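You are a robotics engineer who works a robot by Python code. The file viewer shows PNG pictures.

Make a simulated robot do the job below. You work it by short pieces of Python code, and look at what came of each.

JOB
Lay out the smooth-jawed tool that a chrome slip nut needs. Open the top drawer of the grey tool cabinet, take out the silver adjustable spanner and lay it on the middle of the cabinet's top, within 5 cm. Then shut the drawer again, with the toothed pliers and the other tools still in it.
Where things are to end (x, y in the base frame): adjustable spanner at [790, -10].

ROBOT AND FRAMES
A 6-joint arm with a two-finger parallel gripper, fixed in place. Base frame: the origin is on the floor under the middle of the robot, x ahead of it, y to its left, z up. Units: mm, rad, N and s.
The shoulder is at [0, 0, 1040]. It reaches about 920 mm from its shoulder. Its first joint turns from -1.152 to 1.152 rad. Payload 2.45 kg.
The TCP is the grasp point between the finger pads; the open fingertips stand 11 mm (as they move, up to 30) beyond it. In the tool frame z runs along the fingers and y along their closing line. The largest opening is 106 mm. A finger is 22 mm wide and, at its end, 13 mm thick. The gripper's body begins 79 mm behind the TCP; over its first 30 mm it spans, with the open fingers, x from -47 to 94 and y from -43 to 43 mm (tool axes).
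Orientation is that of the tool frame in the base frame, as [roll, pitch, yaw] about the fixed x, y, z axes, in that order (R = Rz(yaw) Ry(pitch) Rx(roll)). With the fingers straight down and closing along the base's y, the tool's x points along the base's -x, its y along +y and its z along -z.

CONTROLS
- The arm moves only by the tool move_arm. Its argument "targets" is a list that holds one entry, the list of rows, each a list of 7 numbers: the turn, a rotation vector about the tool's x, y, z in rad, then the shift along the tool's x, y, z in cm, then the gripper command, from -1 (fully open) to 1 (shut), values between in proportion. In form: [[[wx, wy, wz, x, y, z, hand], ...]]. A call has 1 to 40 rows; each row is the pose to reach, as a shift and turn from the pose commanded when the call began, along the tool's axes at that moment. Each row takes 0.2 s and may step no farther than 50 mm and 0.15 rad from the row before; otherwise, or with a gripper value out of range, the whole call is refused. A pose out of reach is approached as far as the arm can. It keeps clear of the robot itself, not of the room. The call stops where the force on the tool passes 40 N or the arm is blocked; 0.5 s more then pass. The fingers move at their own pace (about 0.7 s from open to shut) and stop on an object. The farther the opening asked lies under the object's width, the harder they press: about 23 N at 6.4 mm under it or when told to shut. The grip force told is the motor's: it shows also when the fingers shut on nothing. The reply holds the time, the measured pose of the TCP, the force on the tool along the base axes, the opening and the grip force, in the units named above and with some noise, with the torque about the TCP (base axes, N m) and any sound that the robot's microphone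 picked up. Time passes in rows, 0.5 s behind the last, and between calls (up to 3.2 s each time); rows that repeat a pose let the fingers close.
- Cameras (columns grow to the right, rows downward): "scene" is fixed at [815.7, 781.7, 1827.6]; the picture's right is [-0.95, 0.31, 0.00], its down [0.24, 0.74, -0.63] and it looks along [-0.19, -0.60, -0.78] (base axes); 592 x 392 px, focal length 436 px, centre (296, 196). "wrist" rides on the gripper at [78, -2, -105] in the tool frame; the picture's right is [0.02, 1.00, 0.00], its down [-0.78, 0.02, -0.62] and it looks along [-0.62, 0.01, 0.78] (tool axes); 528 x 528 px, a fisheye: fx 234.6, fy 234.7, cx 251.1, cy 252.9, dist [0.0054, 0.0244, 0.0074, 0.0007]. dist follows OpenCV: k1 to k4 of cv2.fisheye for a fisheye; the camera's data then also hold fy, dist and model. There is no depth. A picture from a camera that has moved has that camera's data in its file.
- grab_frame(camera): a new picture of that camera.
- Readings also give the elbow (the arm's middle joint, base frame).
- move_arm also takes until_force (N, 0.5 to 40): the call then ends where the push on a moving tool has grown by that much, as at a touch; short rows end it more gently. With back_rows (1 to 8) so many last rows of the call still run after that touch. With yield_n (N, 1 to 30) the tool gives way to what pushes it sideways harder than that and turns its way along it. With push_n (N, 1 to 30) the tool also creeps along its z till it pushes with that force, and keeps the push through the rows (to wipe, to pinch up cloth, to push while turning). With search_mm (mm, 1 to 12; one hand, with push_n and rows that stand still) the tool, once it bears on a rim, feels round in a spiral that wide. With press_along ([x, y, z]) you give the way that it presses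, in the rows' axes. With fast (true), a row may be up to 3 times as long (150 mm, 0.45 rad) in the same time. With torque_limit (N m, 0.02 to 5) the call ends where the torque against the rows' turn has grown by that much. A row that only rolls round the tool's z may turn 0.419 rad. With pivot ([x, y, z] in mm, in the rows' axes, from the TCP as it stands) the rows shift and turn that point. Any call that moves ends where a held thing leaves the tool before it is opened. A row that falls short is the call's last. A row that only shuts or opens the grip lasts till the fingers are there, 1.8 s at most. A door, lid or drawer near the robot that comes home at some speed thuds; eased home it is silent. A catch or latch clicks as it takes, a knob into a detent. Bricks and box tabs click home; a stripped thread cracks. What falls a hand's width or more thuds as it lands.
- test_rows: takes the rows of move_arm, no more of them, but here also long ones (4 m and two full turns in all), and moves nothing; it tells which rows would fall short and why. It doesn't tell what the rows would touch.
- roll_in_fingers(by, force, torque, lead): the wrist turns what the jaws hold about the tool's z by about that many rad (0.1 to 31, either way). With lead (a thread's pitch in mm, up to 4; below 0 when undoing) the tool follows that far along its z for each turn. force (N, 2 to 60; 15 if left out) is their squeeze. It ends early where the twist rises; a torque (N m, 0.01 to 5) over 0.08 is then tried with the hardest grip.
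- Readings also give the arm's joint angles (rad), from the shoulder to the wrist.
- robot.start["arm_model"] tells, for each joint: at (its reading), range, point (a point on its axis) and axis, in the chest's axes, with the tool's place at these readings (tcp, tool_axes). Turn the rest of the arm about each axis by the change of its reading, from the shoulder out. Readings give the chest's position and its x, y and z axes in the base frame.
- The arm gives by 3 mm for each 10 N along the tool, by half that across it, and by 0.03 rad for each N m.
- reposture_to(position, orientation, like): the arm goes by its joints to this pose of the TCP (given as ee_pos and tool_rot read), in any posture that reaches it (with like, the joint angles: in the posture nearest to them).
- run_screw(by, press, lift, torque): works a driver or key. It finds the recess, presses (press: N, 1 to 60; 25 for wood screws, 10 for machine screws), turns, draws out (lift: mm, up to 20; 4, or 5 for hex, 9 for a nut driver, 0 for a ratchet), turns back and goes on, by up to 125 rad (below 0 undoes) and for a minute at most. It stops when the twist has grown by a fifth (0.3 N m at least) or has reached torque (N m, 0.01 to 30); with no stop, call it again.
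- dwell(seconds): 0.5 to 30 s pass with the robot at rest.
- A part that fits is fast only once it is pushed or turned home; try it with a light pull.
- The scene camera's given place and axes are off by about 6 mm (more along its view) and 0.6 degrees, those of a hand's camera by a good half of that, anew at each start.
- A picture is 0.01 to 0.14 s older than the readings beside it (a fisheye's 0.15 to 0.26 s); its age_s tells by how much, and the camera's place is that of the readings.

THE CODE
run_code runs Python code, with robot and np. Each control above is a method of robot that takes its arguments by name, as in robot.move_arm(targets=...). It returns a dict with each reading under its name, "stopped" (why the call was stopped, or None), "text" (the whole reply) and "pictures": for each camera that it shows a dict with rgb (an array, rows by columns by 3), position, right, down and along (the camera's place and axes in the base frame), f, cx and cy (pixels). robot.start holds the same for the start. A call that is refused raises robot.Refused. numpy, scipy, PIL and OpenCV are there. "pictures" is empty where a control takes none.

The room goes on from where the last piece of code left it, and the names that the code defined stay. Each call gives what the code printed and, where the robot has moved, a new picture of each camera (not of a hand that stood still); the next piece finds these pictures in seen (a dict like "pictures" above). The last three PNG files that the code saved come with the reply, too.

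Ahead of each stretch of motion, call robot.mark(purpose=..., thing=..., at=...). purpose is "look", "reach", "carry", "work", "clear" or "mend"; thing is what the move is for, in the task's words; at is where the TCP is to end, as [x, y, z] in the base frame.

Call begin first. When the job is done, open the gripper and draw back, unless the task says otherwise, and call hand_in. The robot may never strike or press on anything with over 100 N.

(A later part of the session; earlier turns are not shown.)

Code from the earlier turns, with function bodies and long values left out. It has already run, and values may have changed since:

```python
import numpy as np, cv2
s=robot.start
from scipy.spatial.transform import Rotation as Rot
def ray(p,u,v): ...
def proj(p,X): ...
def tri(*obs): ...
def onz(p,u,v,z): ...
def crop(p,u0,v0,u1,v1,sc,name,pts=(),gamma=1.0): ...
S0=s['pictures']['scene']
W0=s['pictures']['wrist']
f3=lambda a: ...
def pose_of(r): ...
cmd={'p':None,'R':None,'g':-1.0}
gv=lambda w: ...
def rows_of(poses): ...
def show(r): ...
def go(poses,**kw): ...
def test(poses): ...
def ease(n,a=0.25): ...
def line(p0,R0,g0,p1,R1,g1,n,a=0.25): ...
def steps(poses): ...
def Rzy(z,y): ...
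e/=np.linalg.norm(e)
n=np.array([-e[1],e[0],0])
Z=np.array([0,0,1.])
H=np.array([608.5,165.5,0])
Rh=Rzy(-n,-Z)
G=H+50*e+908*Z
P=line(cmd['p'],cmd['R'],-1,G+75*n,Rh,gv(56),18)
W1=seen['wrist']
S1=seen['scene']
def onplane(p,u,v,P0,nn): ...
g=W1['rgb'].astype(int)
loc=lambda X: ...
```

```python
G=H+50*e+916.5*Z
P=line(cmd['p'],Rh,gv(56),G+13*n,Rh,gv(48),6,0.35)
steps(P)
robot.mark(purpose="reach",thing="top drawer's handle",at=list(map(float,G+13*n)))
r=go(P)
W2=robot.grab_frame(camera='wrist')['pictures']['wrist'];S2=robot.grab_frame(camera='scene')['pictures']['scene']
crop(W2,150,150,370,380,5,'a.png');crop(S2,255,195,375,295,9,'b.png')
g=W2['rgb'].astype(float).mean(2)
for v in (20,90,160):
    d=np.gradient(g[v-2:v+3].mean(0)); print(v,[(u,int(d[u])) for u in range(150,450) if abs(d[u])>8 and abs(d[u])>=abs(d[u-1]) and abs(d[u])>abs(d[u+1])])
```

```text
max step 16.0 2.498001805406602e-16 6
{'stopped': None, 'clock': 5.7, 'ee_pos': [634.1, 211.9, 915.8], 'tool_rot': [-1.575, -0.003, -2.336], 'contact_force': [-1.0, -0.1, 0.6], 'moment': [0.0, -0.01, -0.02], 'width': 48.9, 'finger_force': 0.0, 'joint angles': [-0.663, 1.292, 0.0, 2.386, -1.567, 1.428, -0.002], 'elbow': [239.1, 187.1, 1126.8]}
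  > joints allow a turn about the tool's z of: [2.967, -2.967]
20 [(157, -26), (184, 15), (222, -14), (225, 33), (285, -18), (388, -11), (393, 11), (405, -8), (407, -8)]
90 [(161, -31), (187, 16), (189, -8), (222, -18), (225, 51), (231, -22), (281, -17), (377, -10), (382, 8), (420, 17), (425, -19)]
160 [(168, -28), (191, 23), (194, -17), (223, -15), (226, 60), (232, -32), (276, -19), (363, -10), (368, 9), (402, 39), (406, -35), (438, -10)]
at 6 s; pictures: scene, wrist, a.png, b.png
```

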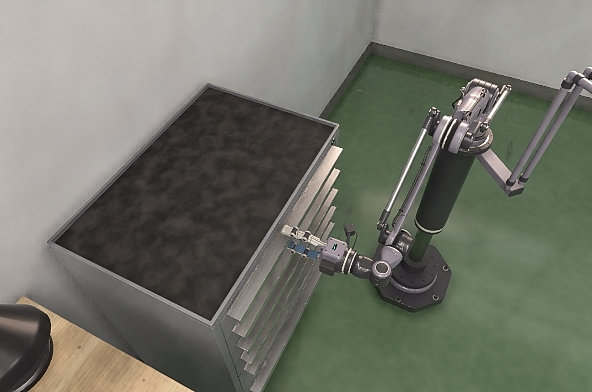

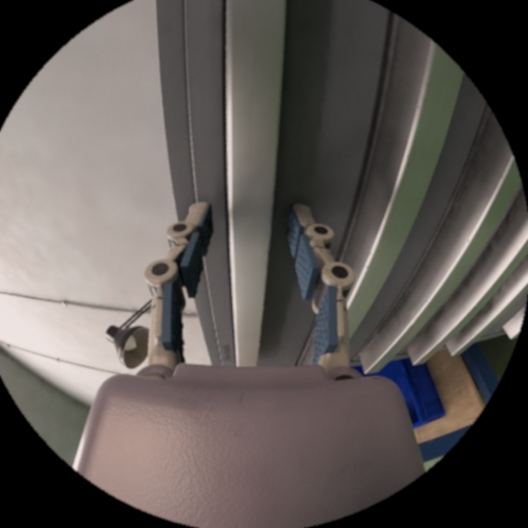

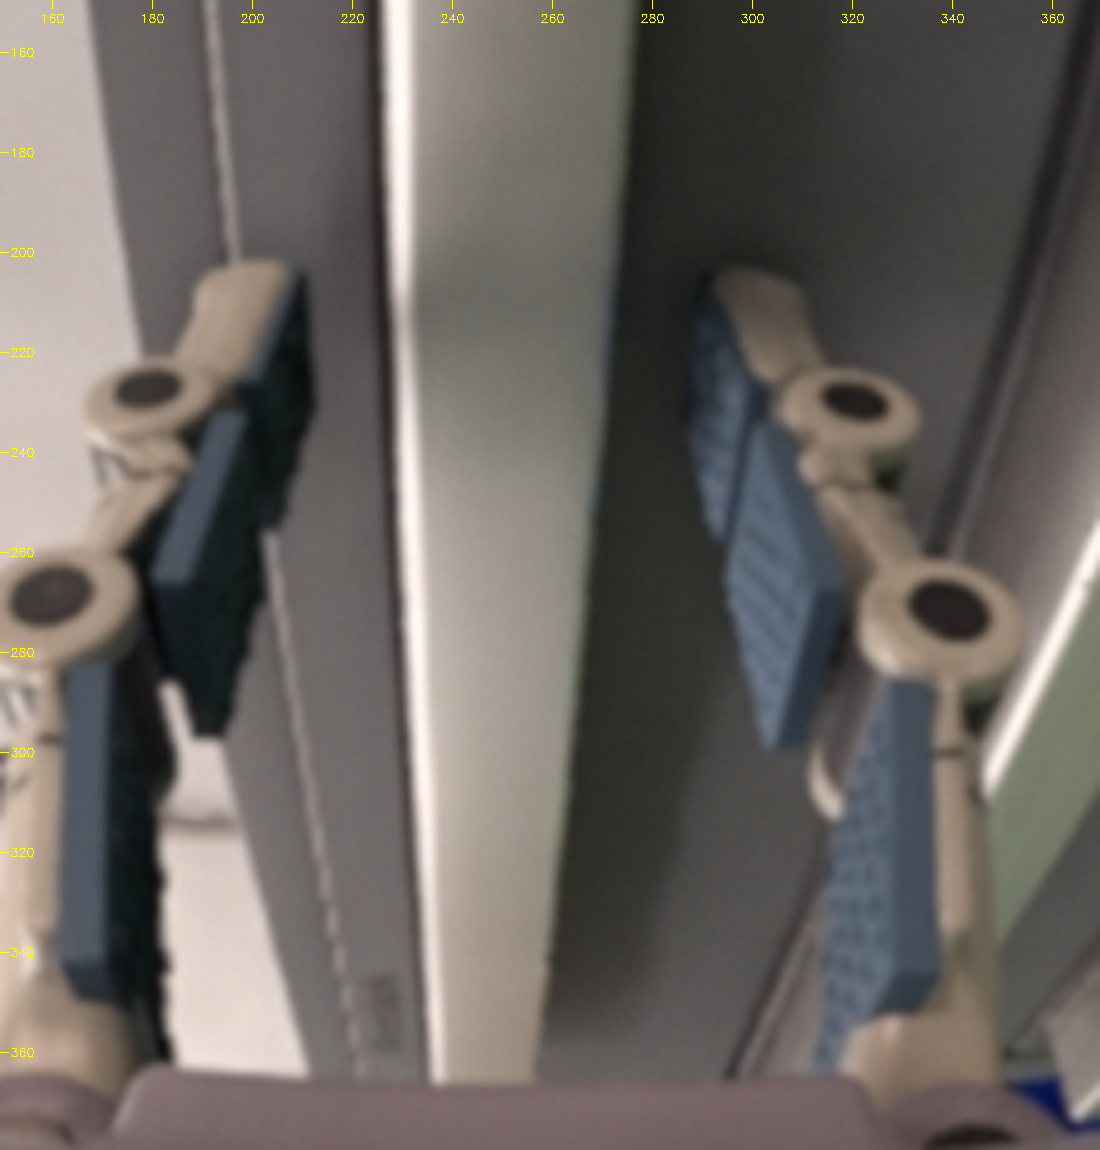

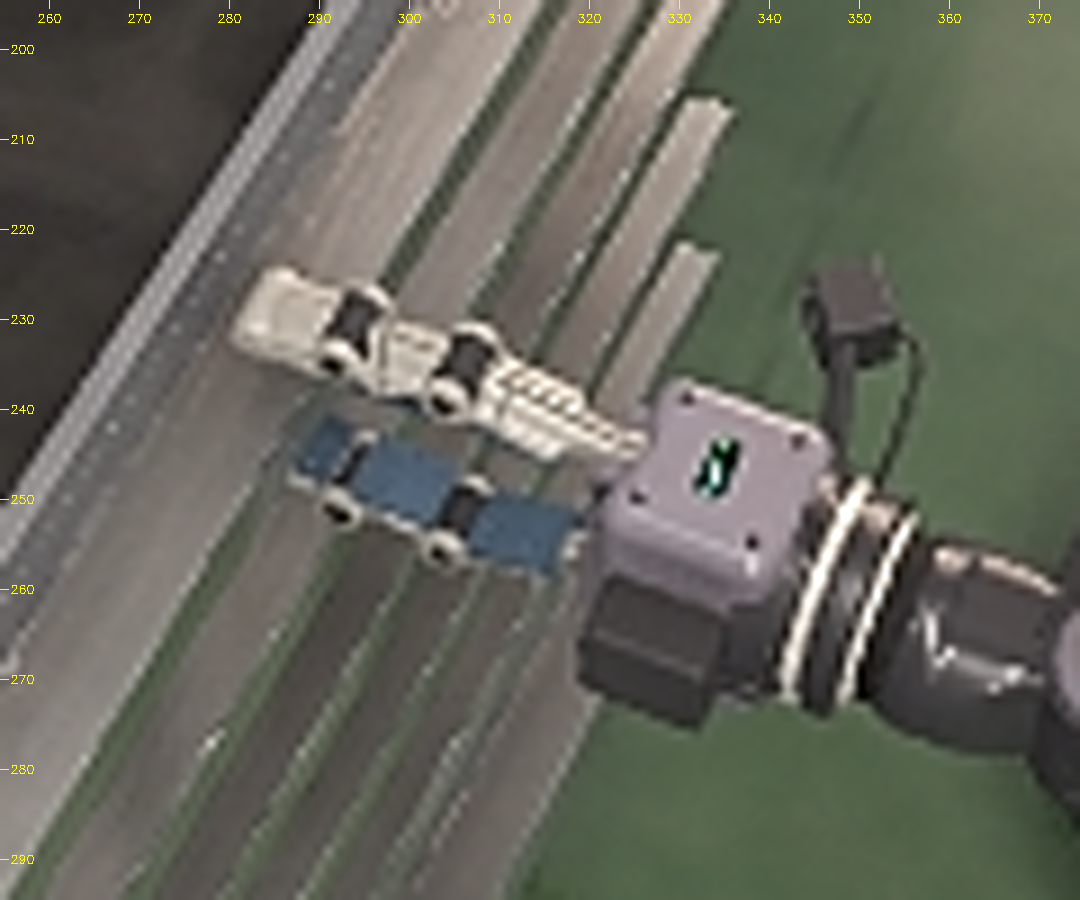

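```python
n2=n+0.015*e;n2/=np.linalg.norm(n2);e2=np.array([n2[1],-n2[0],0])
p_grip=cmd['p'].copy()
robot.mark(purpose="work",thing="top drawer",at=list(map(float,p_grip+255*n2)))
r=go([(p_grip,Rh,1.0)])
if 17<r['width']<30:
    P=line(p_grip,Rh,1,p_grip+255*n2,Rh,1,18,0.35);steps(P);test(P)
    r=go(P,yield_n=10)
    print(loc(np.array(r['ee_pos'])))
```

```text
{'stopped': None, 'clock': 6.3, 'ee_pos': [634.0, 211.9, 916.2], 'tool_rot': [-1.567, 0.0, -2.336], 'contact_force': [0.5, 0.6, 2.9], 'moment': [-0.12, -0.13, -0.09], 'width': 23.9, 'finger_force': 22.6, 'joint angles': [-0.663, 1.295, 0.0, 2.388, -1.574, 1.428, 0.0], 'elbow': [235.5, 183.3, 1126.3]}
  > mean force: [-0.09, 0.06, 0.72]
  > joints allow a turn about the tool's z of: [2.967, -2.967]
max step 21.8 0.0 18
every row is in reach
{'stopped': None, 'clock': 10.3, 'ee_pos': [455.1, 391.7, 916.2], 'tool_rot': [-1.558, 0.0, -2.336], 'contact_force': [6.7, -0.1, 1.5], 'moment': [-0.44, -0.42, -0.15], 'width': 22.9, 'finger_force': 23.1, 'joint angles': [-1.08, 1.361, 0.0, 2.299, -1.583, 1.847, -0.003], 'elbow': [145.8, 267.0, 1105.0]}
  > joints allow a turn about the tool's z of: [2.967, -2.967]
[ 57.  267.3 916.2]
at 10 s; pictures: scene, wrist
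```

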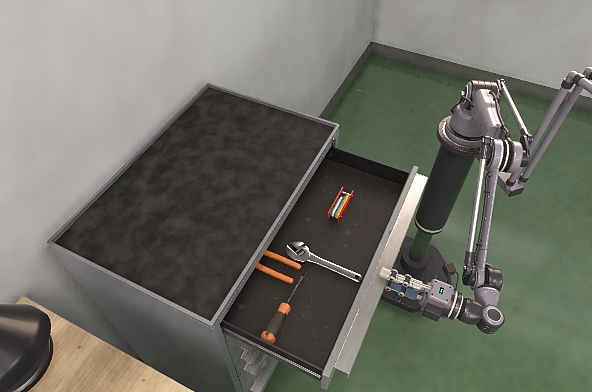

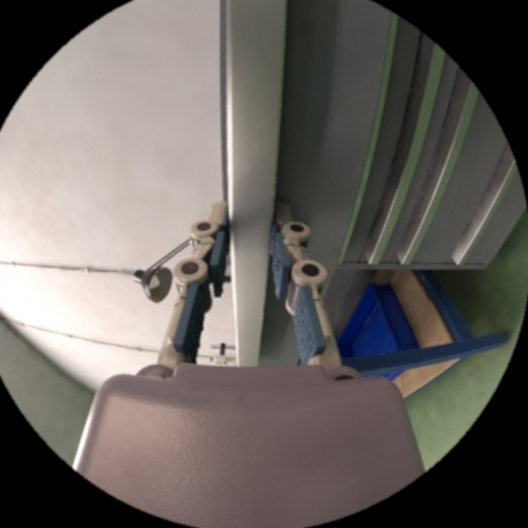

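```python
S3=seen['scene'];W3=seen['wrist']
crop(S3,210,135,450,392,5,'a.png',gamma=0.7);crop(S3,270,225,400,305,11,'b.png',gamma=0.7)
for z in (850,865,880):
    print(z,[loc(onz(S3,*q,z)) for q in [(287,247),(298,251),(309,257),(361,279)]])
for q in [(415,166),(419,168),(322,388),(327,389)]: print('front top',loc(onz(S3,*q,940)))
for q in [(428,177),(349,374)]: print('handle',loc(onz(S3,*q,925)))
```

```text
850 [array([ 43.6, -13.9, 850. ]), array([ 42.1,  17.5, 850. ]), array([ 45.9,  51. , 850. ]), array([ 46.8, 194.3, 850. ])]
865 [array([ 52. ,  -9.4, 865. ]), array([ 50.5,  21.5, 865. ]), array([ 54.2,  54.4, 865. ]), array([ 55.1, 195.5, 865. ])]
880 [array([ 60.4,  -4.9, 880. ]), array([ 58.8,  25.5, 880. ]), array([ 62.5,  57.9, 880. ]), array([ 63.4, 196.9, 880. ])]
front top [-296.3  213.4  940. ]
front top [-293.7  225.4  940. ]
front top [349.7 216.9 940. ]
front top [347.2 226.3 940. ]
handle [-286.6  256.2  925. ]
handle [297.8 253.8 925. ]
at 10 s; pictures: a.png, b.png
```

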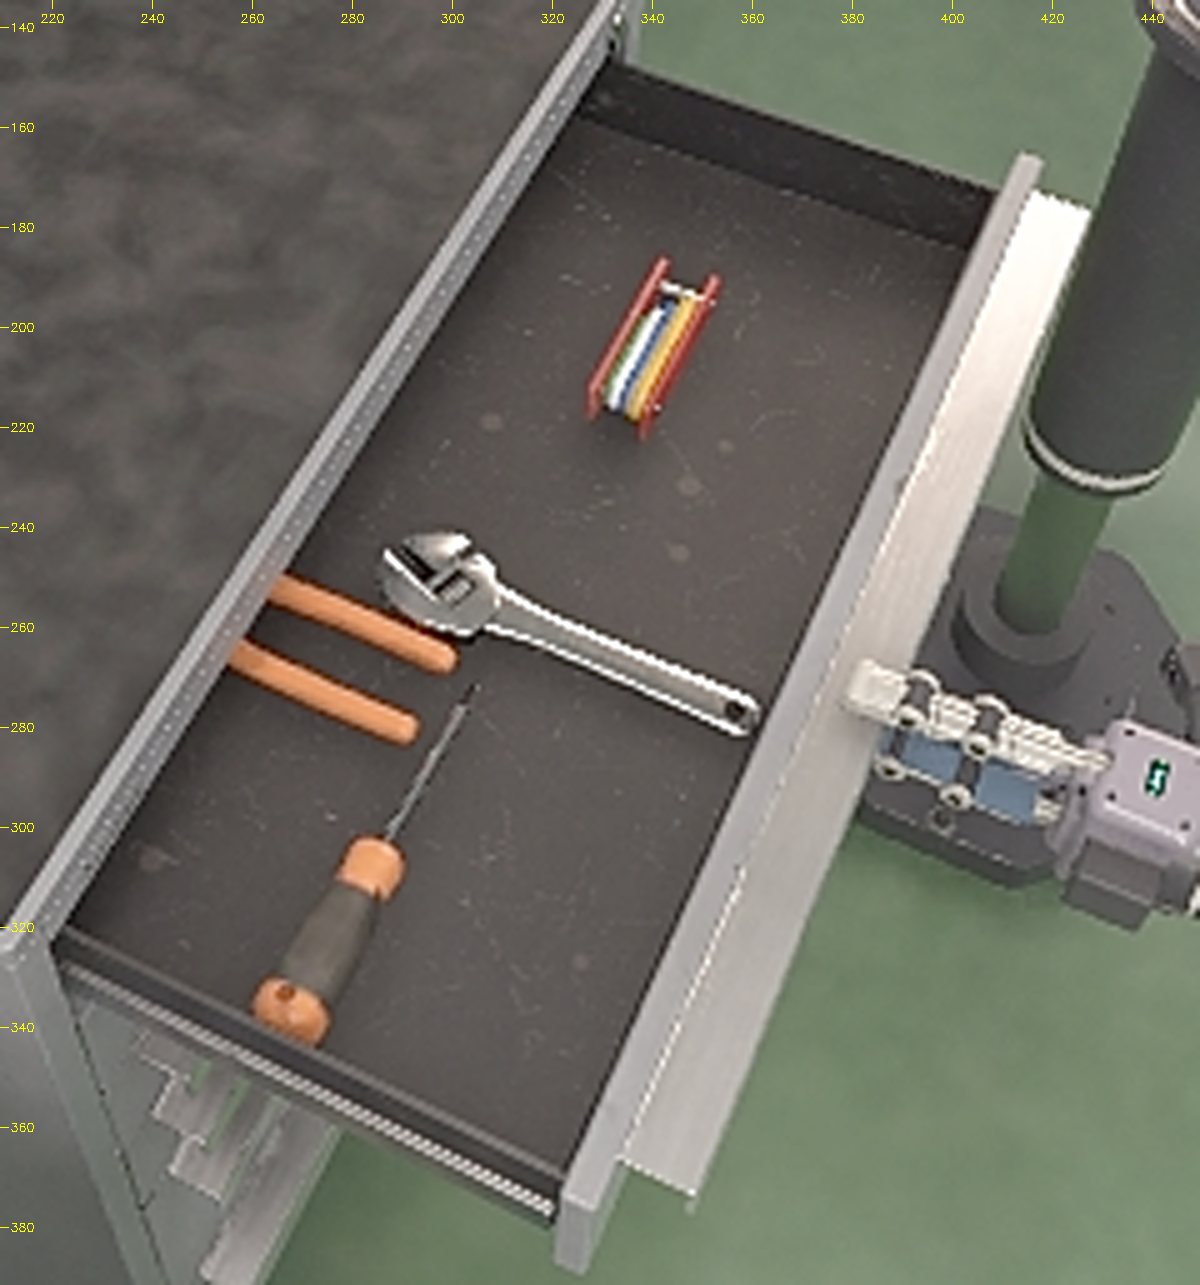

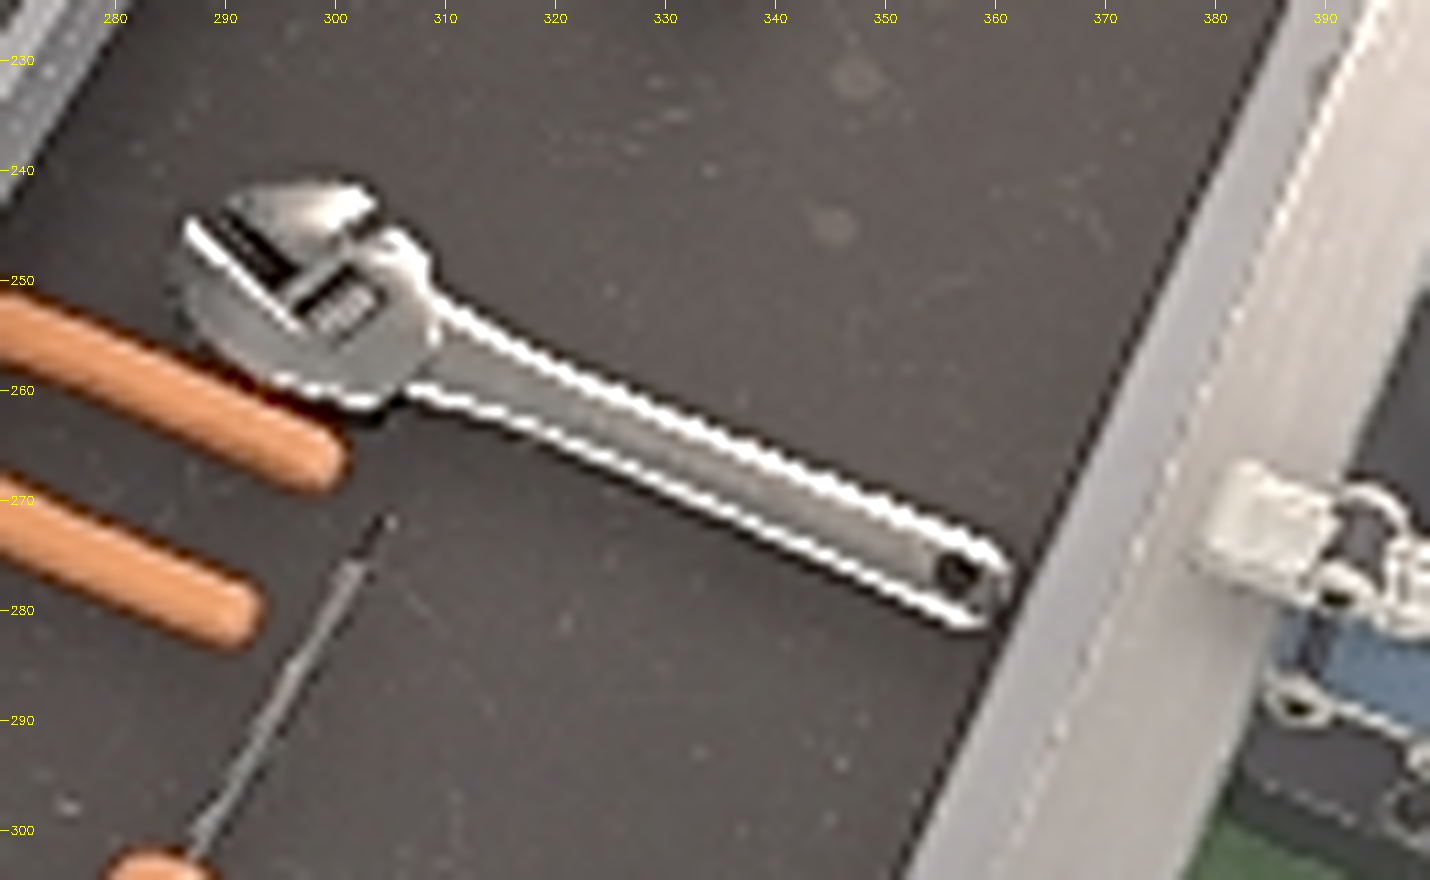

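```python
def toolray(p,r_pose,u,v):
    o,d=ray(p,u,v);P_,R_=r_pose;o=R_.inv().apply(o-P_);d=R_.inv().apply(d);return o,d
for nm,p,pose,q in [('106',W0,pose_of(s),[(157,218.5),(342.5,221)]),('49',W2,(np.array([634.1,211.9,915.8]),Rot.from_euler('xyz',[-1.575,-0.003,-2.336])),[(210,203),(290.5,204),(200,226),(302,227)]),('23',W3,pose_of(r),[(227,202),(274,203)])]:
    for uv in q:
        o,d=toolray(p,pose,*uv);print(nm,(o+d*(11-o[0])/d[0]).round(1))
def Rtilt(az,th):
    d=np.array([np.cos(az),np.sin(az),0]);z=d*np.sin(th)-Z*np.cos(th);x=d*np.cos(th)+Z*np.sin(th)
    return Rot.from_matrix(np.c_[x,np.cross(z,x),z])
W=lambda a,b,c:H+a*e+b*n+c*Z
az0=np.arctan2(-n[1],-n[0]);D=np.radians
for th in (27,30,33):
  for az in (-44,-30,-20,-12):
    Rg=Rtilt(az0,D(th));Rp=Rtilt(D(az),D(th));zz=Rp.apply([0,0,1])
    P=[(W(57,290,1000),Rh*Rot.from_rotvec([-0.5,0,0]),0),(W(55,170,1012),Rg,0),(W(55,97,886),Rg,0),(W(55,97,1040),Rg,0)]+[(np.array([x,-10,968])-26*zz,Rp,0) for x in (750,770,780,790,800,810)]
    print(th,az,end=' ');test(P)
```

```text
106 [ 11.  -54.6  11.3]
106 [11.  56.5 12.6]
49 [ 11.  -27.   29.3]
49 [11.  25.1 29.9]
49 [ 11.  -28.4   1.2]
49 [11.  27.6  2. ]
23 [ 11.  -15.6  33.2]
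23 [11.  15.  33.1]
27 -44 would fall short: row 6, 7, 8, 9, 10 (row 6: the arm is stretched; short by 11.0 mm and 0.0 rad; no clear posture reaches the last pose from here; it does with the tool turned by [-0.017, -0.489, 0.157] rad about the base axes)
27 -30 would fall short: row 8, 9, 10 (row 8: the arm is stretched; short by 12.0 mm and 0.0 rad; no clear posture reaches the last pose from here; it does with the tool turned by [0.105, -0.489, 0.157] rad about the base axes)
27 -20 would fall short: row 9, 10 (row 9: the arm is stretched; short by 12.0 mm and 0.0 rad; no clear posture reaches the last pose from here; it does with the tool turned by [0.192, -0.454, 0.157] rad about the base axes)
27 -12 would fall short: row 9, 10 (row 9: the arm is stretched; short by 8.0 mm and 0.0 rad; no clear posture reaches the last pose from here; it does with the tool turned by [0.244, -0.436, 0.157] rad about the base axes)
30 -44 would fall short: row 7, 8, 9, 10 (row 7: the arm is stretched; short by 11.0 mm and 0.0 rad; no clear posture reaches the last pose from here; it does with the tool turned by [-0.017, -0.489, 0.175] rad about the base axes)
30 -30 would fall short: row 9, 10 (row 9: the arm is stretched; short by 10.0 mm and 0.0 rad; no clear posture reaches the last pose from here; it does with the tool turned by [0.087, -0.489, 0.175] rad about the base axes)
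30 -20 would fall short: row 10 (row 10: the arm is stretched; short by 9.0 mm and 0.0 rad; no clear posture reaches the last pose from here; it does with the tool turned by [-0.175, -0.489, 0.0] rad about the base axes)
30 -12 would fall short: row 10 (row 10: the arm is stretched; short by 4.0 mm and 0.0 rad; no clear posture reaches the last pose from here; it does with the tool turned by [-0.052, -0.262, 0.0] rad about the base axes)
33 -44 would fall short: row 8, 9, 10 (row 8: the arm is stretched; short by 12.0 mm and 0.0 rad; no clear posture reaches the last pose from here; it does with the tool turned by [-0.035, -0.489, 0.192] rad about the base axes)
33 -30 would fall short: row 10 (row 10: the arm is stretched; short by 9.0 mm and 0.0 rad; no clear posture reaches the last pose from here; it does with the tool turned by [0.087, -0.471, 0.192] rad about the base axes)
33 -20 every row is in reach
33 -12 every row is in reach
at 10 s; pictures: scene, wrist
```

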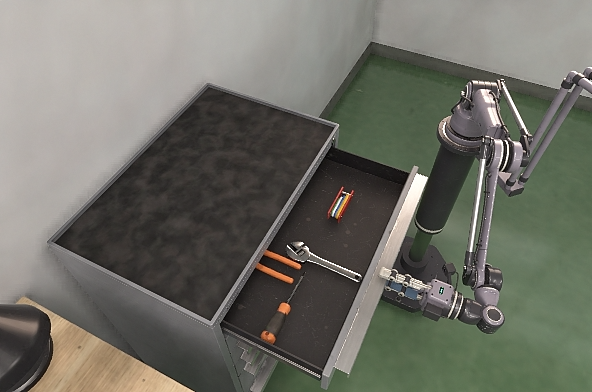

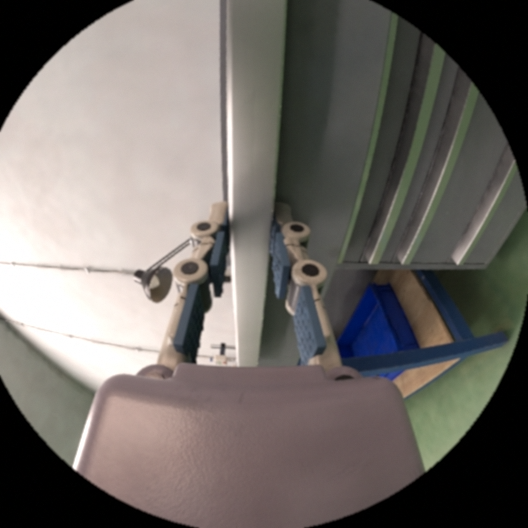

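```python
from scipy.interpolate import PchipInterpolator
print('drawer top',loc(onplane(W2,188,90,H-24*n,n)),'rim',loc(onplane(W2,161,90,H-26*n,n)),'drawer bottom',loc(onplane(W2,378,90,H-24*n,n)))
def path(vias,a=0.2,vmax=30,wmax=0.125,nmin=4):
    q=[(cmd['p'],cmd['R'],cmd['g'])]+list(vias);R0=q[0][1]
    Y=np.array([[*p,*(R0.inv()*R).as_rotvec(),g] for p,R,g in q])
    def cost(Y): 
        dR=(Rot.from_rotvec(Y[:-1,3:6]).inv()*Rot.from_rotvec(Y[1:,3:6])).magnitude()
        return ((np.linalg.norm(np.diff(Y[:,:3],axis=0),axis=1)/vmax)**4+(dR/wmax)**4)**.25+1e-9
    t=np.r_[0,np.cumsum(cost(Y))]
    B=np.c_[e,n,Z];Yl=Y.copy();Yl[:,:3]=Y[:,:3]@B
    f=PchipInterpolator(t,Yl);tt=np.linspace(0,t[-1],600);sc=np.r_[0,np.cumsum(cost(f(tt)))]
    N=max(nmin,int(np.ceil(sc[-1]/(1-a))));Q=f(np.interp(ease(N,a)*sc[-1],sc,tt))
    return [(B@y[:3],R0*Rot.from_rotvec(y[3:6]),float(np.clip(y[6],-1,1))) for y in Q]
def boxpts(x,y,z,st=4):
    g=[np.linspace(a,b,max(2,int(abs(b-a)/st)+1)) for a,b in (x,y,z)]
    return np.array(np.meshgrid(*g)).reshape(3,-1).T
def hand(g):
    w=(1-g)*53;tip=np.interp(w,[0,23,49,80,106],[32,32,30,22,12])
    f=np.r_[boxpts((-11,11),(w/2,w/2+13),(0,tip)),boxpts((-13,13),(w/2,w/2+22),(-79,0))]
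    return np.r_[f,f*[1,-1,1]],np.r_[boxpts((-50,100),(-43,43),(-130,-79),6),boxpts((-45,45),(-45,45),(-270,-130),8)]
boxes={'handle':((-295,300),(226,266),(904.5,929)),'front':((-320,350),(213,232),(848,956)),'cab':((-345,345),(-500,-22),(0,974))}
def clear(P,boxes=boxes):
    for p,R,g in P:
        out=[]
        for pts in hand(g):
            X=R.apply(pts)+p-H;L=np.c_[X@e,X@n,X[:,2]]
            for k,b in boxes.items():
                b=np.array(b);out.append(round(np.linalg.norm(np.maximum(0,np.maximum(b[:,0]-L,L-b[:,1])),axis=1).min()))
        print(loc(p),round((1-g)*53),out)
Rg=Rtilt(np.arctan2(-n2[1],-n2[0]),D(30))
print(loc(cmd['p']))
def Rmid(pitch,roll): return Rot.from_rotvec(e*D(pitch))*Rh*Rot.from_rotvec([0,0,D(roll)])
print(Rmid(60,-90).as_matrix().round(2),Rg.as_matrix().round(2))
g0=cmd['g'];cmd['g']=gv(58)
PA=path([(W(57,294,920),Rmid(12,0),gv(58)),(W(57,303,965),Rmid(30,-15),gv(56)),(W(56,240,1018),Rmid(50,-58),gv(50)),(W(55,175,1005),Rmid(58,-82),gv(46)),(W(54,137,965),Rg,gv(46))])
cmd['g']=g0
steps(PA);clear(PA);test(PA)
```

```text
drawer top [-30.4 -24.1 953.8] rim [-32.2 -26.  970.8] drawer bottom [-39.2 -24.  841.7]
[ 57.  267.3 916.2]
[[ 0.62 -0.69  0.36]
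 [-0.6  -0.72 -0.35]
 [ 0.5   0.   -0.87]] [[ 0.62 -0.7   0.36]
 [-0.61 -0.71 -0.35]
 [ 0.5   0.   -0.87]]
max step 22.7 0.12343951911805227 22
[ 57.  269.3 916.2] 58 [16, 10, 264, 82, 116, 370]
[ 57.  275.2 916.5] 58 [15, 14, 268, 88, 121, 374]
[ 57.  284.7 917.5] 58 [14, 21, 275, 96, 127, 380]
[ 57. 294. 920.] 58 [14, 26, 280, 105, 132, 384]
[ 57.  298.6 930.1] 58 [18, 27, 281, 110, 134, 381]
[ 57.  301.3 944.7] 57 [21, 31, 281, 117, 137, 377]
[ 57.  302.8 959.4] 56 [24, 36, 280, 126, 143, 373]
[ 57.  302.1 971.6] 56 [26, 39, 278, 132, 147, 367]
[ 56.9 297.2 982.9] 55 [28, 40, 273, 136, 148, 357]
[ 56.8 289.3 993.2] 54 [30, 41, 266, 137, 147, 346]
[  56.6  279.3 1002.4] 53 [31, 39, 257, 138, 145, 333]
[  56.4  267.9 1009.9] 52 [35, 34, 247, 137, 142, 320]
[  56.2  255.4 1015.4] 51 [42, 30, 237, 135, 138, 306]
[  56.   242.3 1017.9] 50 [47, 24, 226, 132, 133, 291]
[  55.8  228.2 1017.3] 49 [48, 21, 214, 127, 125, 275]
[  55.6  212.1 1014.8] 48 [50, 21, 200, 121, 115, 256]
[  55.3  193.8 1010.7] 47 [57, 28, 185, 117, 103, 235]
[  54.9  172.2 1003.8] 46 [70, 44, 166, 113, 91, 211]
[ 54.5 155.6 988.8] 46 [77, 50, 151, 101, 74, 187]
[ 54.2 145.2 975.7] 46 [79, 54, 141, 89, 62, 170]
[ 54.1 139.1 967.7] 46 [81, 56, 136, 82, 55, 159]
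[ 54. 137. 965.] 46 [81, 57, 134, 80, 52, 156]
would fall short: row 4, 5 (row 4: joint 1 at its end (1 is at the shoulder); short by 7.0 mm and 0.052 rad; another posture of the arm reaches the last pose)
at 10 s; pictures: scene, wrist
```

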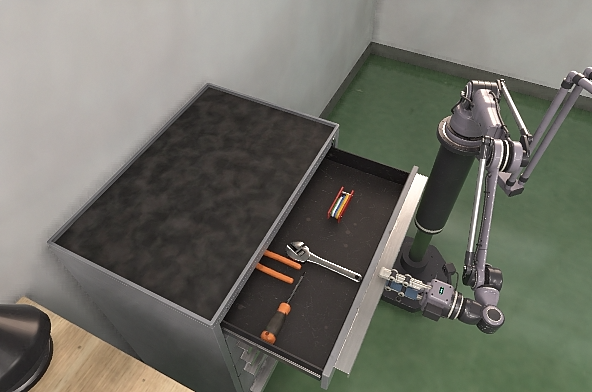

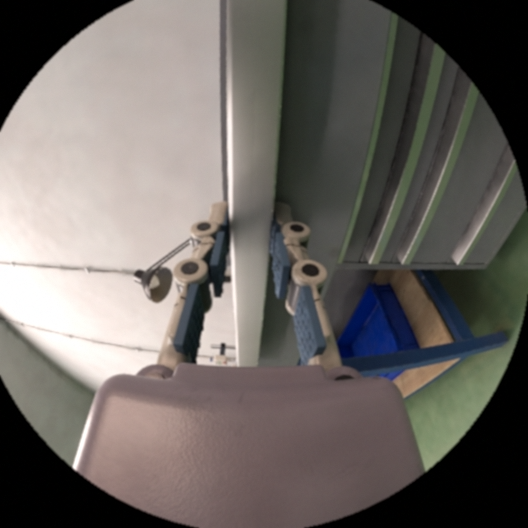

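```python
g0=cmd['g'];cmd['g']=gv(58)
PA=path([(W(63,289,921),Rmid(16,0),gv(58)),(W(64,298,965),Rmid(33,-16),gv(56)),(W(59,240,1018),Rmid(51,-58),gv(50)),(W(55,175,1005),Rmid(58,-82),gv(46)),(W(54,137,965),Rg,gv(46))])
cmd['g']=g0
steps(PA);clear(PA[:14]);test(PA)
```

```text
max step 22.5 0.11980673164264963 23
[ 57.4 268.4 916.2] 58 [16, 9, 263, 81, 115, 369]
[ 58.4 271.8 916.4] 58 [15, 11, 264, 84, 117, 371]
[ 60.  277.3 917. ] 58 [14, 13, 267, 89, 120, 373]
[ 62.  284.3 918.7] 58 [13, 17, 271, 95, 123, 375]
[ 63.2 290.4 922.8] 58 [13, 19, 273, 100, 124, 374]
[ 63.6 294.2 934.7] 58 [15, 21, 274, 107, 127, 370]
[ 63.9 296.6 948.7] 57 [18, 26, 274, 115, 132, 366]
[ 64.  297.9 962.1] 56 [21, 31, 274, 124, 138, 362]
[ 63.9 296.6 973.6] 55 [23, 34, 272, 130, 142, 355]
[ 63.4 291.5 984.7] 55 [26, 36, 267, 134, 143, 346]
[ 62.7 283.8 994.9] 54 [28, 37, 260, 136, 144, 336]
[  61.8  274.3 1003.9] 53 [31, 36, 252, 137, 143, 324]
[  60.9  263.4 1011.2] 52 [37, 33, 243, 137, 141, 312]
[  59.9  251.6 1016.2] 51 [44, 29, 233, 136, 137, 299]
every row is in reach
at 10 s; pictures: scene, wrist
```

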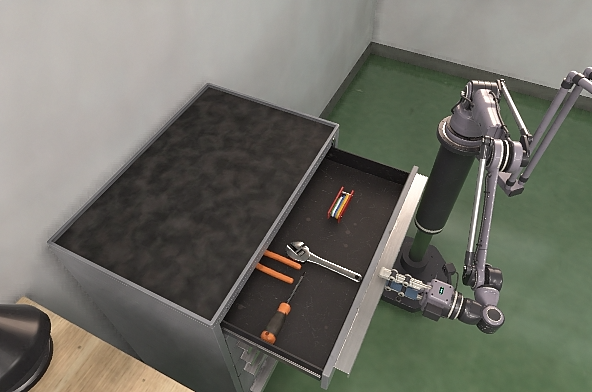

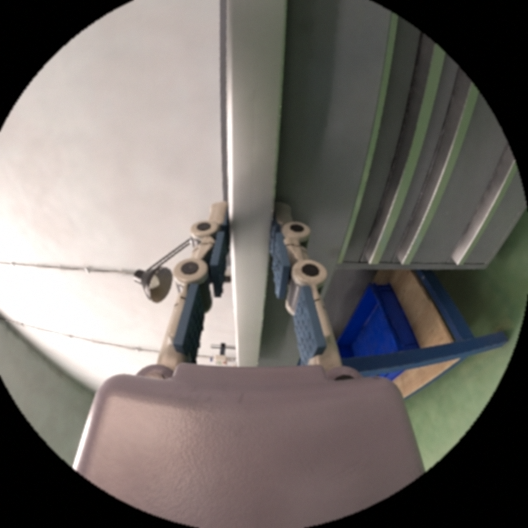

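```python
robot.mark(purpose="clear",thing="top drawer's handle",at=list(map(float,cmd['p'])))
r=go([(cmd['p'],cmd['R'],gv(58))])
if r['width']>50:
    robot.mark(purpose="reach",thing="silver adjustable spanner",at=list(map(float,W(54,92,886))))
    cmd['R']=Rh if (pose_of(r)[1].inv()*Rh).magnitude()<0.008 else pose_of(r)[1]
    r=go(PA)
    p_,R_=pose_of(r);print(loc(p_),loc(cmd['p']),(cmd['R'].inv()*R_).as_rotvec())
    W4=robot.grab_frame(camera='wrist')['pictures']['wrist'];S4=robot.grab_frame(camera='scene')['pictures']['scene']
    crop(W4,130,70,370,370,4,'a.png',gamma=0.7);crop(S4,240,160,440,340,6,'b.png',gamma=0.7)
```

```text
{'stopped': None, 'clock': 11.5, 'ee_pos': [455.1, 391.7, 916.0], 'tool_rot': [-1.553, 0.0, -2.338], 'contact_force': [-0.2, 1.1, 0.3], 'moment': [0.01, 0.0, 0.02], 'width': 58.3, 'finger_force': 0.1, 'joint angles': [-1.08, 1.365, 0.0, 2.3, -1.588, 1.847, -0.005], 'elbow': [144.6, 266.7, 1102.1]}
  > mean force: [0.04, 0.25, -0.01]
  > joints allow a turn about the tool's z of: [2.967, -2.967]
{'stopped': None, 'clock': 16.4, 'ee_pos': [546.1, 297.3, 962.1], 'tool_rot': [-3.141, -0.506, -0.778], 'contact_force': [-0.5, -0.2, 0.4], 'moment': [0.03, 0.02, 0.02], 'width': 46.1, 'finger_force': 0.1, 'joint angles': [-0.677, 0.812, 0.0, 1.906, -0.503, 1.513, -1.674], 'elbow': [177.8, 142.2, 1257.3]}
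  > joints allow a turn about the tool's z of: [4.538, -1.222]
[ 51.9 136.3 962.1] [ 54. 137. 965.] [ 0.00137875 -0.01759918 -0.00138447]
at 16 s; pictures: scene, wrist, a.png, b.png
```

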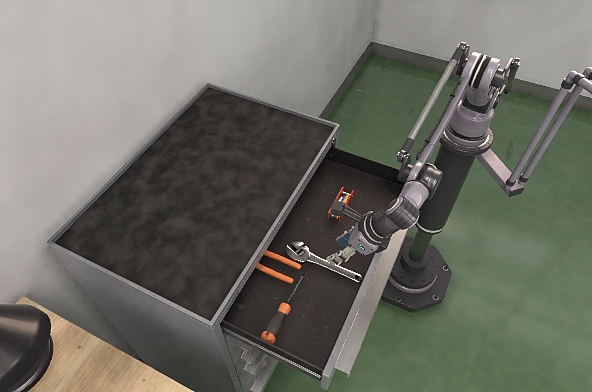

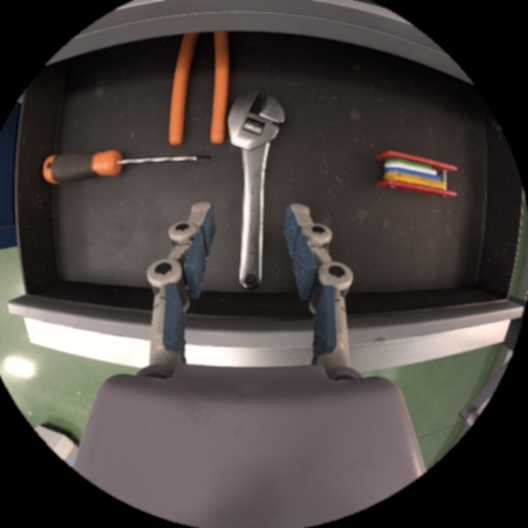

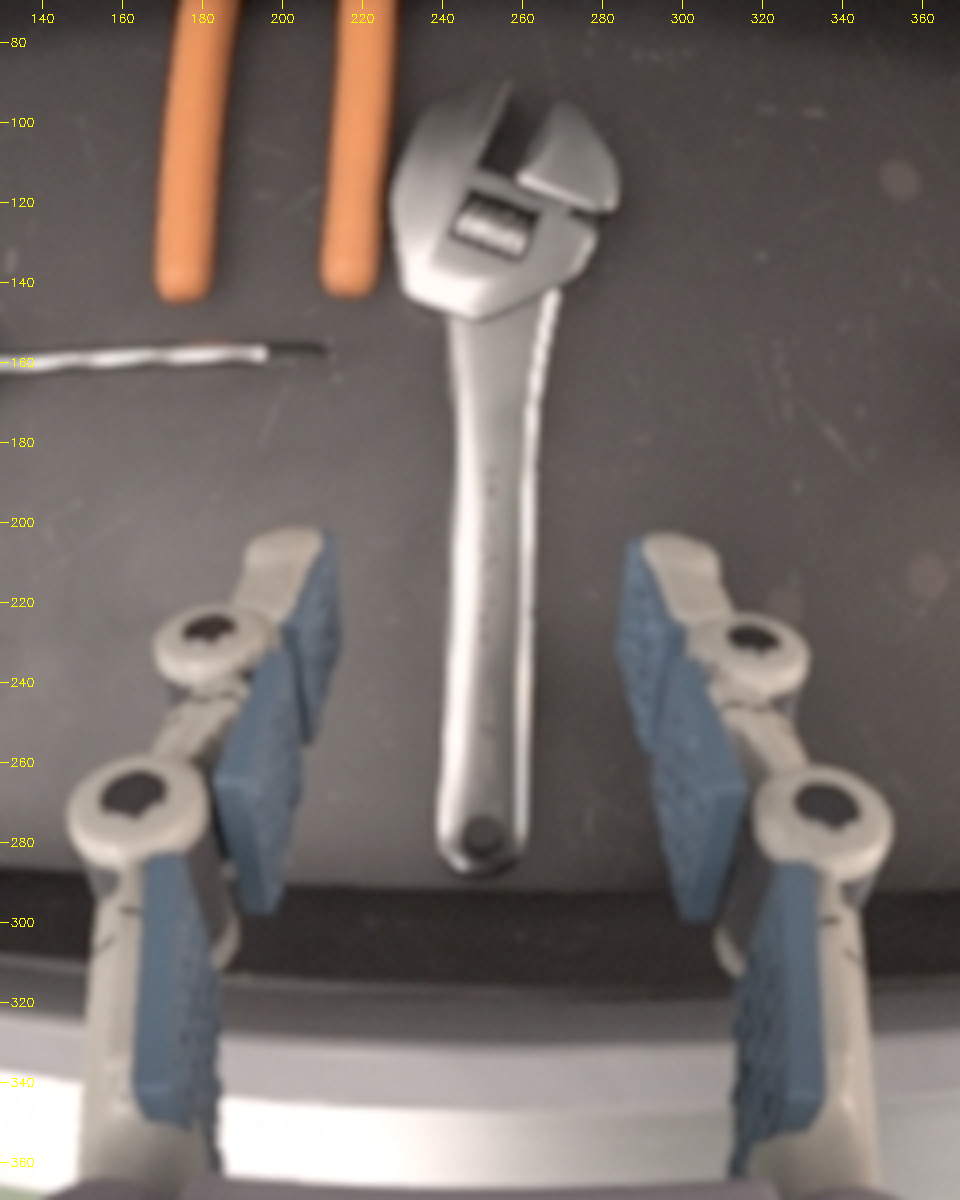

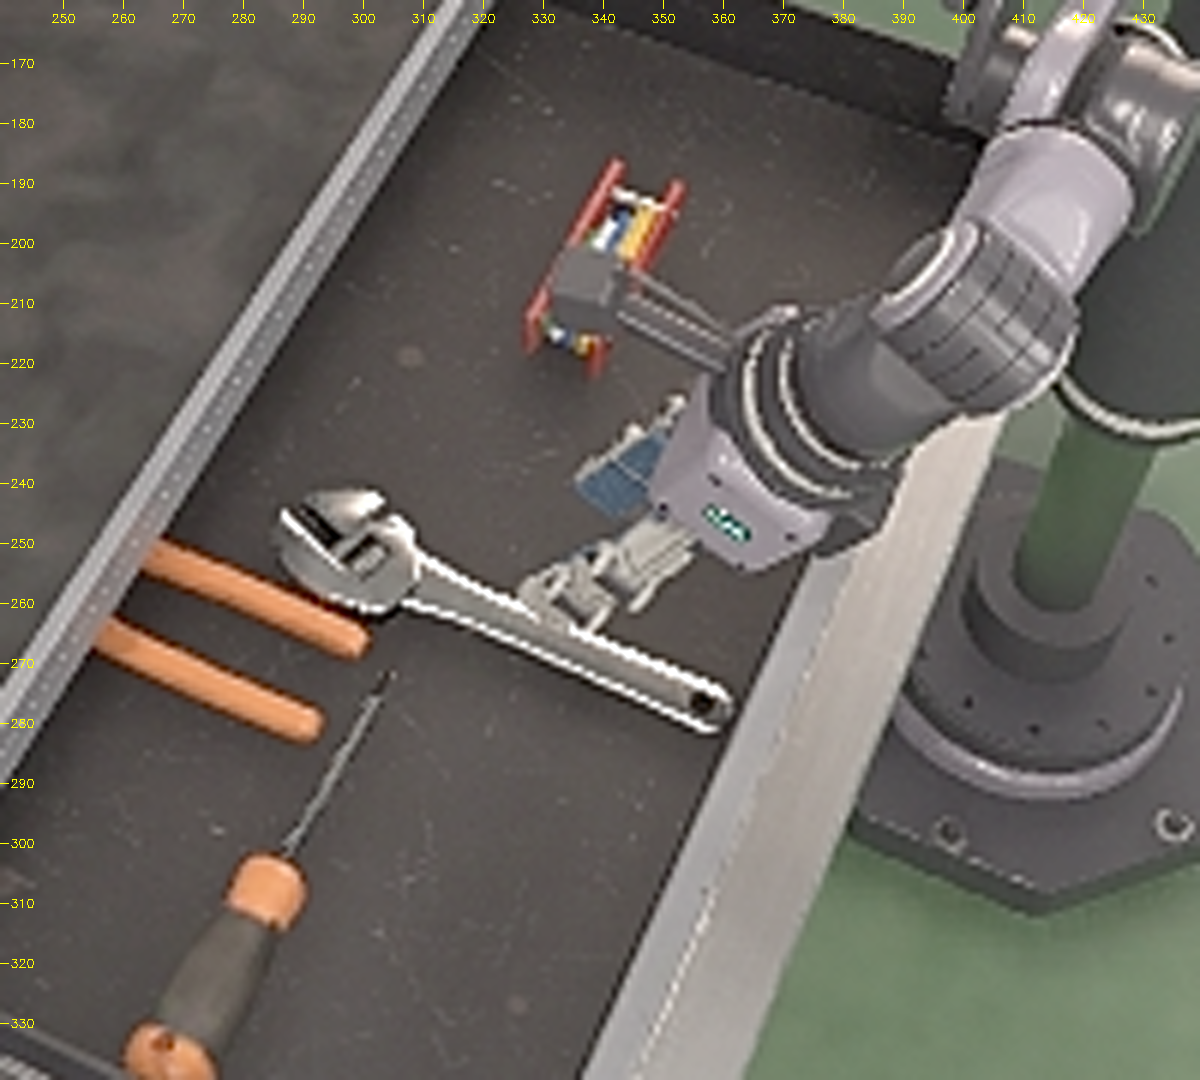

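```python
for nm,a,b in [('hole',(356.6,276.6),(250,278)),('worm',(300.3,252.5),(252.5,127)),('spot1',(307.8,218.8),(354.5,114)),('spot2',(347.3,231.5),(361,213.5)),('spot3',(345.2,245.2),(325.5,221)),('sd tip',(305,271.8),(211.5,157)),('plier',(299,266.5),(216.5,140))]:
    X,err=tri((S4,*a),(W4,*b));print(nm,loc(X),err)
for z in (860,868):
    print(z)
    for nm,q in [('tip',(257,90)),('headend',(250,149)),('L165',(242.5,165)),('R165',(265.5,165)),('L185',(243,185)),('R185',(264,185)),('L270',(239,270)),('R270',(262,270)),('tail',(250,288)),('headL',(227,120)),('headR',(284,115)),('sd',(211.5,157)),('pl',(224,135))]:
        print(nm,loc(onz(W4,*q,z)))
print('front inner top',loc(onz(W4,250,330,954)),'outer',loc(onz(W4,250,347,954)),'floor edge',loc(onz(W4,250,292,856)),'cab',loc(onplane(W4,260,31,H-26*n,n)),loc(onz(W4,260,31,954)),loc(onz(W4,260,11,954)))
# scene bias from the fingers
for x in (-11,11):
  for y in (-23,23): print(x,y,proj(S4,p_+R_.apply([x,y,30])).round(1),proj(W4,p_+R_.apply([x,y,30])).round(1))
```

```text
hole [ 52.2 183.2 862.5] [0.0, 0.0]
worm [ 50.5  29.4 861.1] [1.7, 1.7]
spot1 [-71.2  -6.5 837.2] [0.5, 0.5]
spot2 [-57.2 115.  872.4] [0.9, 0.9]
spot3 [-23.7 124.1 858.6] [1.1, 1.1]
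sd tip [ 91.9  61.  854.7] [0.0, 0.0]
plier [ 86.8  42.8 857.8] [1.0, 1.0]
860
tip [ 46.4 -12.8 860. ]
headend [ 53.1  54.6 860. ]
L165 [ 60.3  71.  860. ]
R165 [ 37.8  70.8 860. ]
L185 [ 59.7  91.2 860. ]
R185 [ 39.2  90.9 860. ]
L270 [ 63.3 175.6 860. ]
R270 [ 40.1 175.6 860. ]
tail [ 52.1 194.5 860. ]
headL [ 76.5  22.8 860. ]
headR [ 18.9  15.9 860. ]
sd [ 91.1  62.3 860. ]
pl [ 79.1  39.3 860. ]
868
tip [ 46.7  -8.3 868. ]
headend [ 53.2  56.8 868. ]
L165 [ 60.1  72.8 868. ]
R165 [ 38.4  72.5 868. ]
L185 [ 59.4  92.2 868. ]
R185 [ 39.7  92.  868. ]
L270 [ 63.  173.7 868. ]
R270 [ 40.7 173.6 868. ]
tail [ 52.2 192.  868. ]
headL [ 75.7  26.1 868. ]
headR [ 20.1  19.5 868. ]
sd [ 89.7  64.3 868. ]
pl [ 78.2  42.2 868. ]
front inner top [ 52.7 192.9 954. ] outer [ 52.7 206.  954. ] floor edge [ 52.1 200.3 856. ] cab [ 46.6 -26.  935.4] [ 47.5  -8.3 954. ] [ 47.4 -28.7 954. ]
-11 -23 [335.5 261.7] [218.  230.6]
-11 23 [343.1 246.8] [285.1 231.9]
11 -23 [328.3 256.2] [216.1 201.6]
11 23 [336.  241.4] [288.6 203.1]
at 16 s; pictures: none, as the robot has not moved
```

```python
cmd['p'],cmd['R']=pose_of(r)
n3=n+0.024*e;n3/=np.linalg.norm(n3)
Rg=Rtilt(np.arctan2(-n3[1],-n3[0]),D(30))
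P=line(cmd['p'],cmd['R'],gv(46),W(49.3,83,893),Rg,gv(40),7,0.35);steps(P)
boxes={'handle':((-295,300),(220,260),(904.5,929)),'front':((-320,330),(200,226),(836,936)),'cab':((-345,345),(-500,-26),(0,972))}
clear(P[-1:]+[(W(49.3,83,878),Rg,gv(40))],boxes)
robot.mark(purpose="reach",thing="silver adjustable spanner",at=list(map(float,W(49.3,82,883))))
r=go(P)
p_,R_=pose_of(r);print(loc(p_),loc(cmd['p']),(cmd['R'].inv()*R_).as_rotvec())
W5=robot.grab_frame(camera='wrist')['pictures']['wrist'];S5=robot.grab_frame(camera='scene')['pictures']['scene']
crop(W5,140,70,430,370,4,'a.png',gamma=0.7);crop(S5,240,160,440,340,6,'b.png',gamma=0.7)
```

```text
max step 18.8 0.004468133331152124 7
[ 49.3  83.  893. ] 40 [89, 68, 83, 50, 29, 73]
[ 49.3  83.  878. ] 40 [86, 65, 83, 42, 22, 66]
{'stopped': None, 'clock': 18.1, 'ee_pos': [582.8, 258.9, 892.1], 'tool_rot': [3.138, -0.517, -0.785], 'contact_force': [-0.8, 0.1, 0.7], 'moment': [0.0, 0.01, 0.02], 'width': 40.0, 'finger_force': 0.0, 'joint angles': [-0.592, 0.941, 0.0, 2.059, -0.51, 1.478, -1.738], 'elbow': [207.4, 143.2, 1222.0]}
  > joints allow a turn about the tool's z of: [4.712, -1.222]
[ 49.6  83.2 892.1] [ 49.3  83.  893. ] [-0.00180635 -0.00659316 -0.00312949]
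at 18 s; pictures: scene, wrist, a.png, b.png
```

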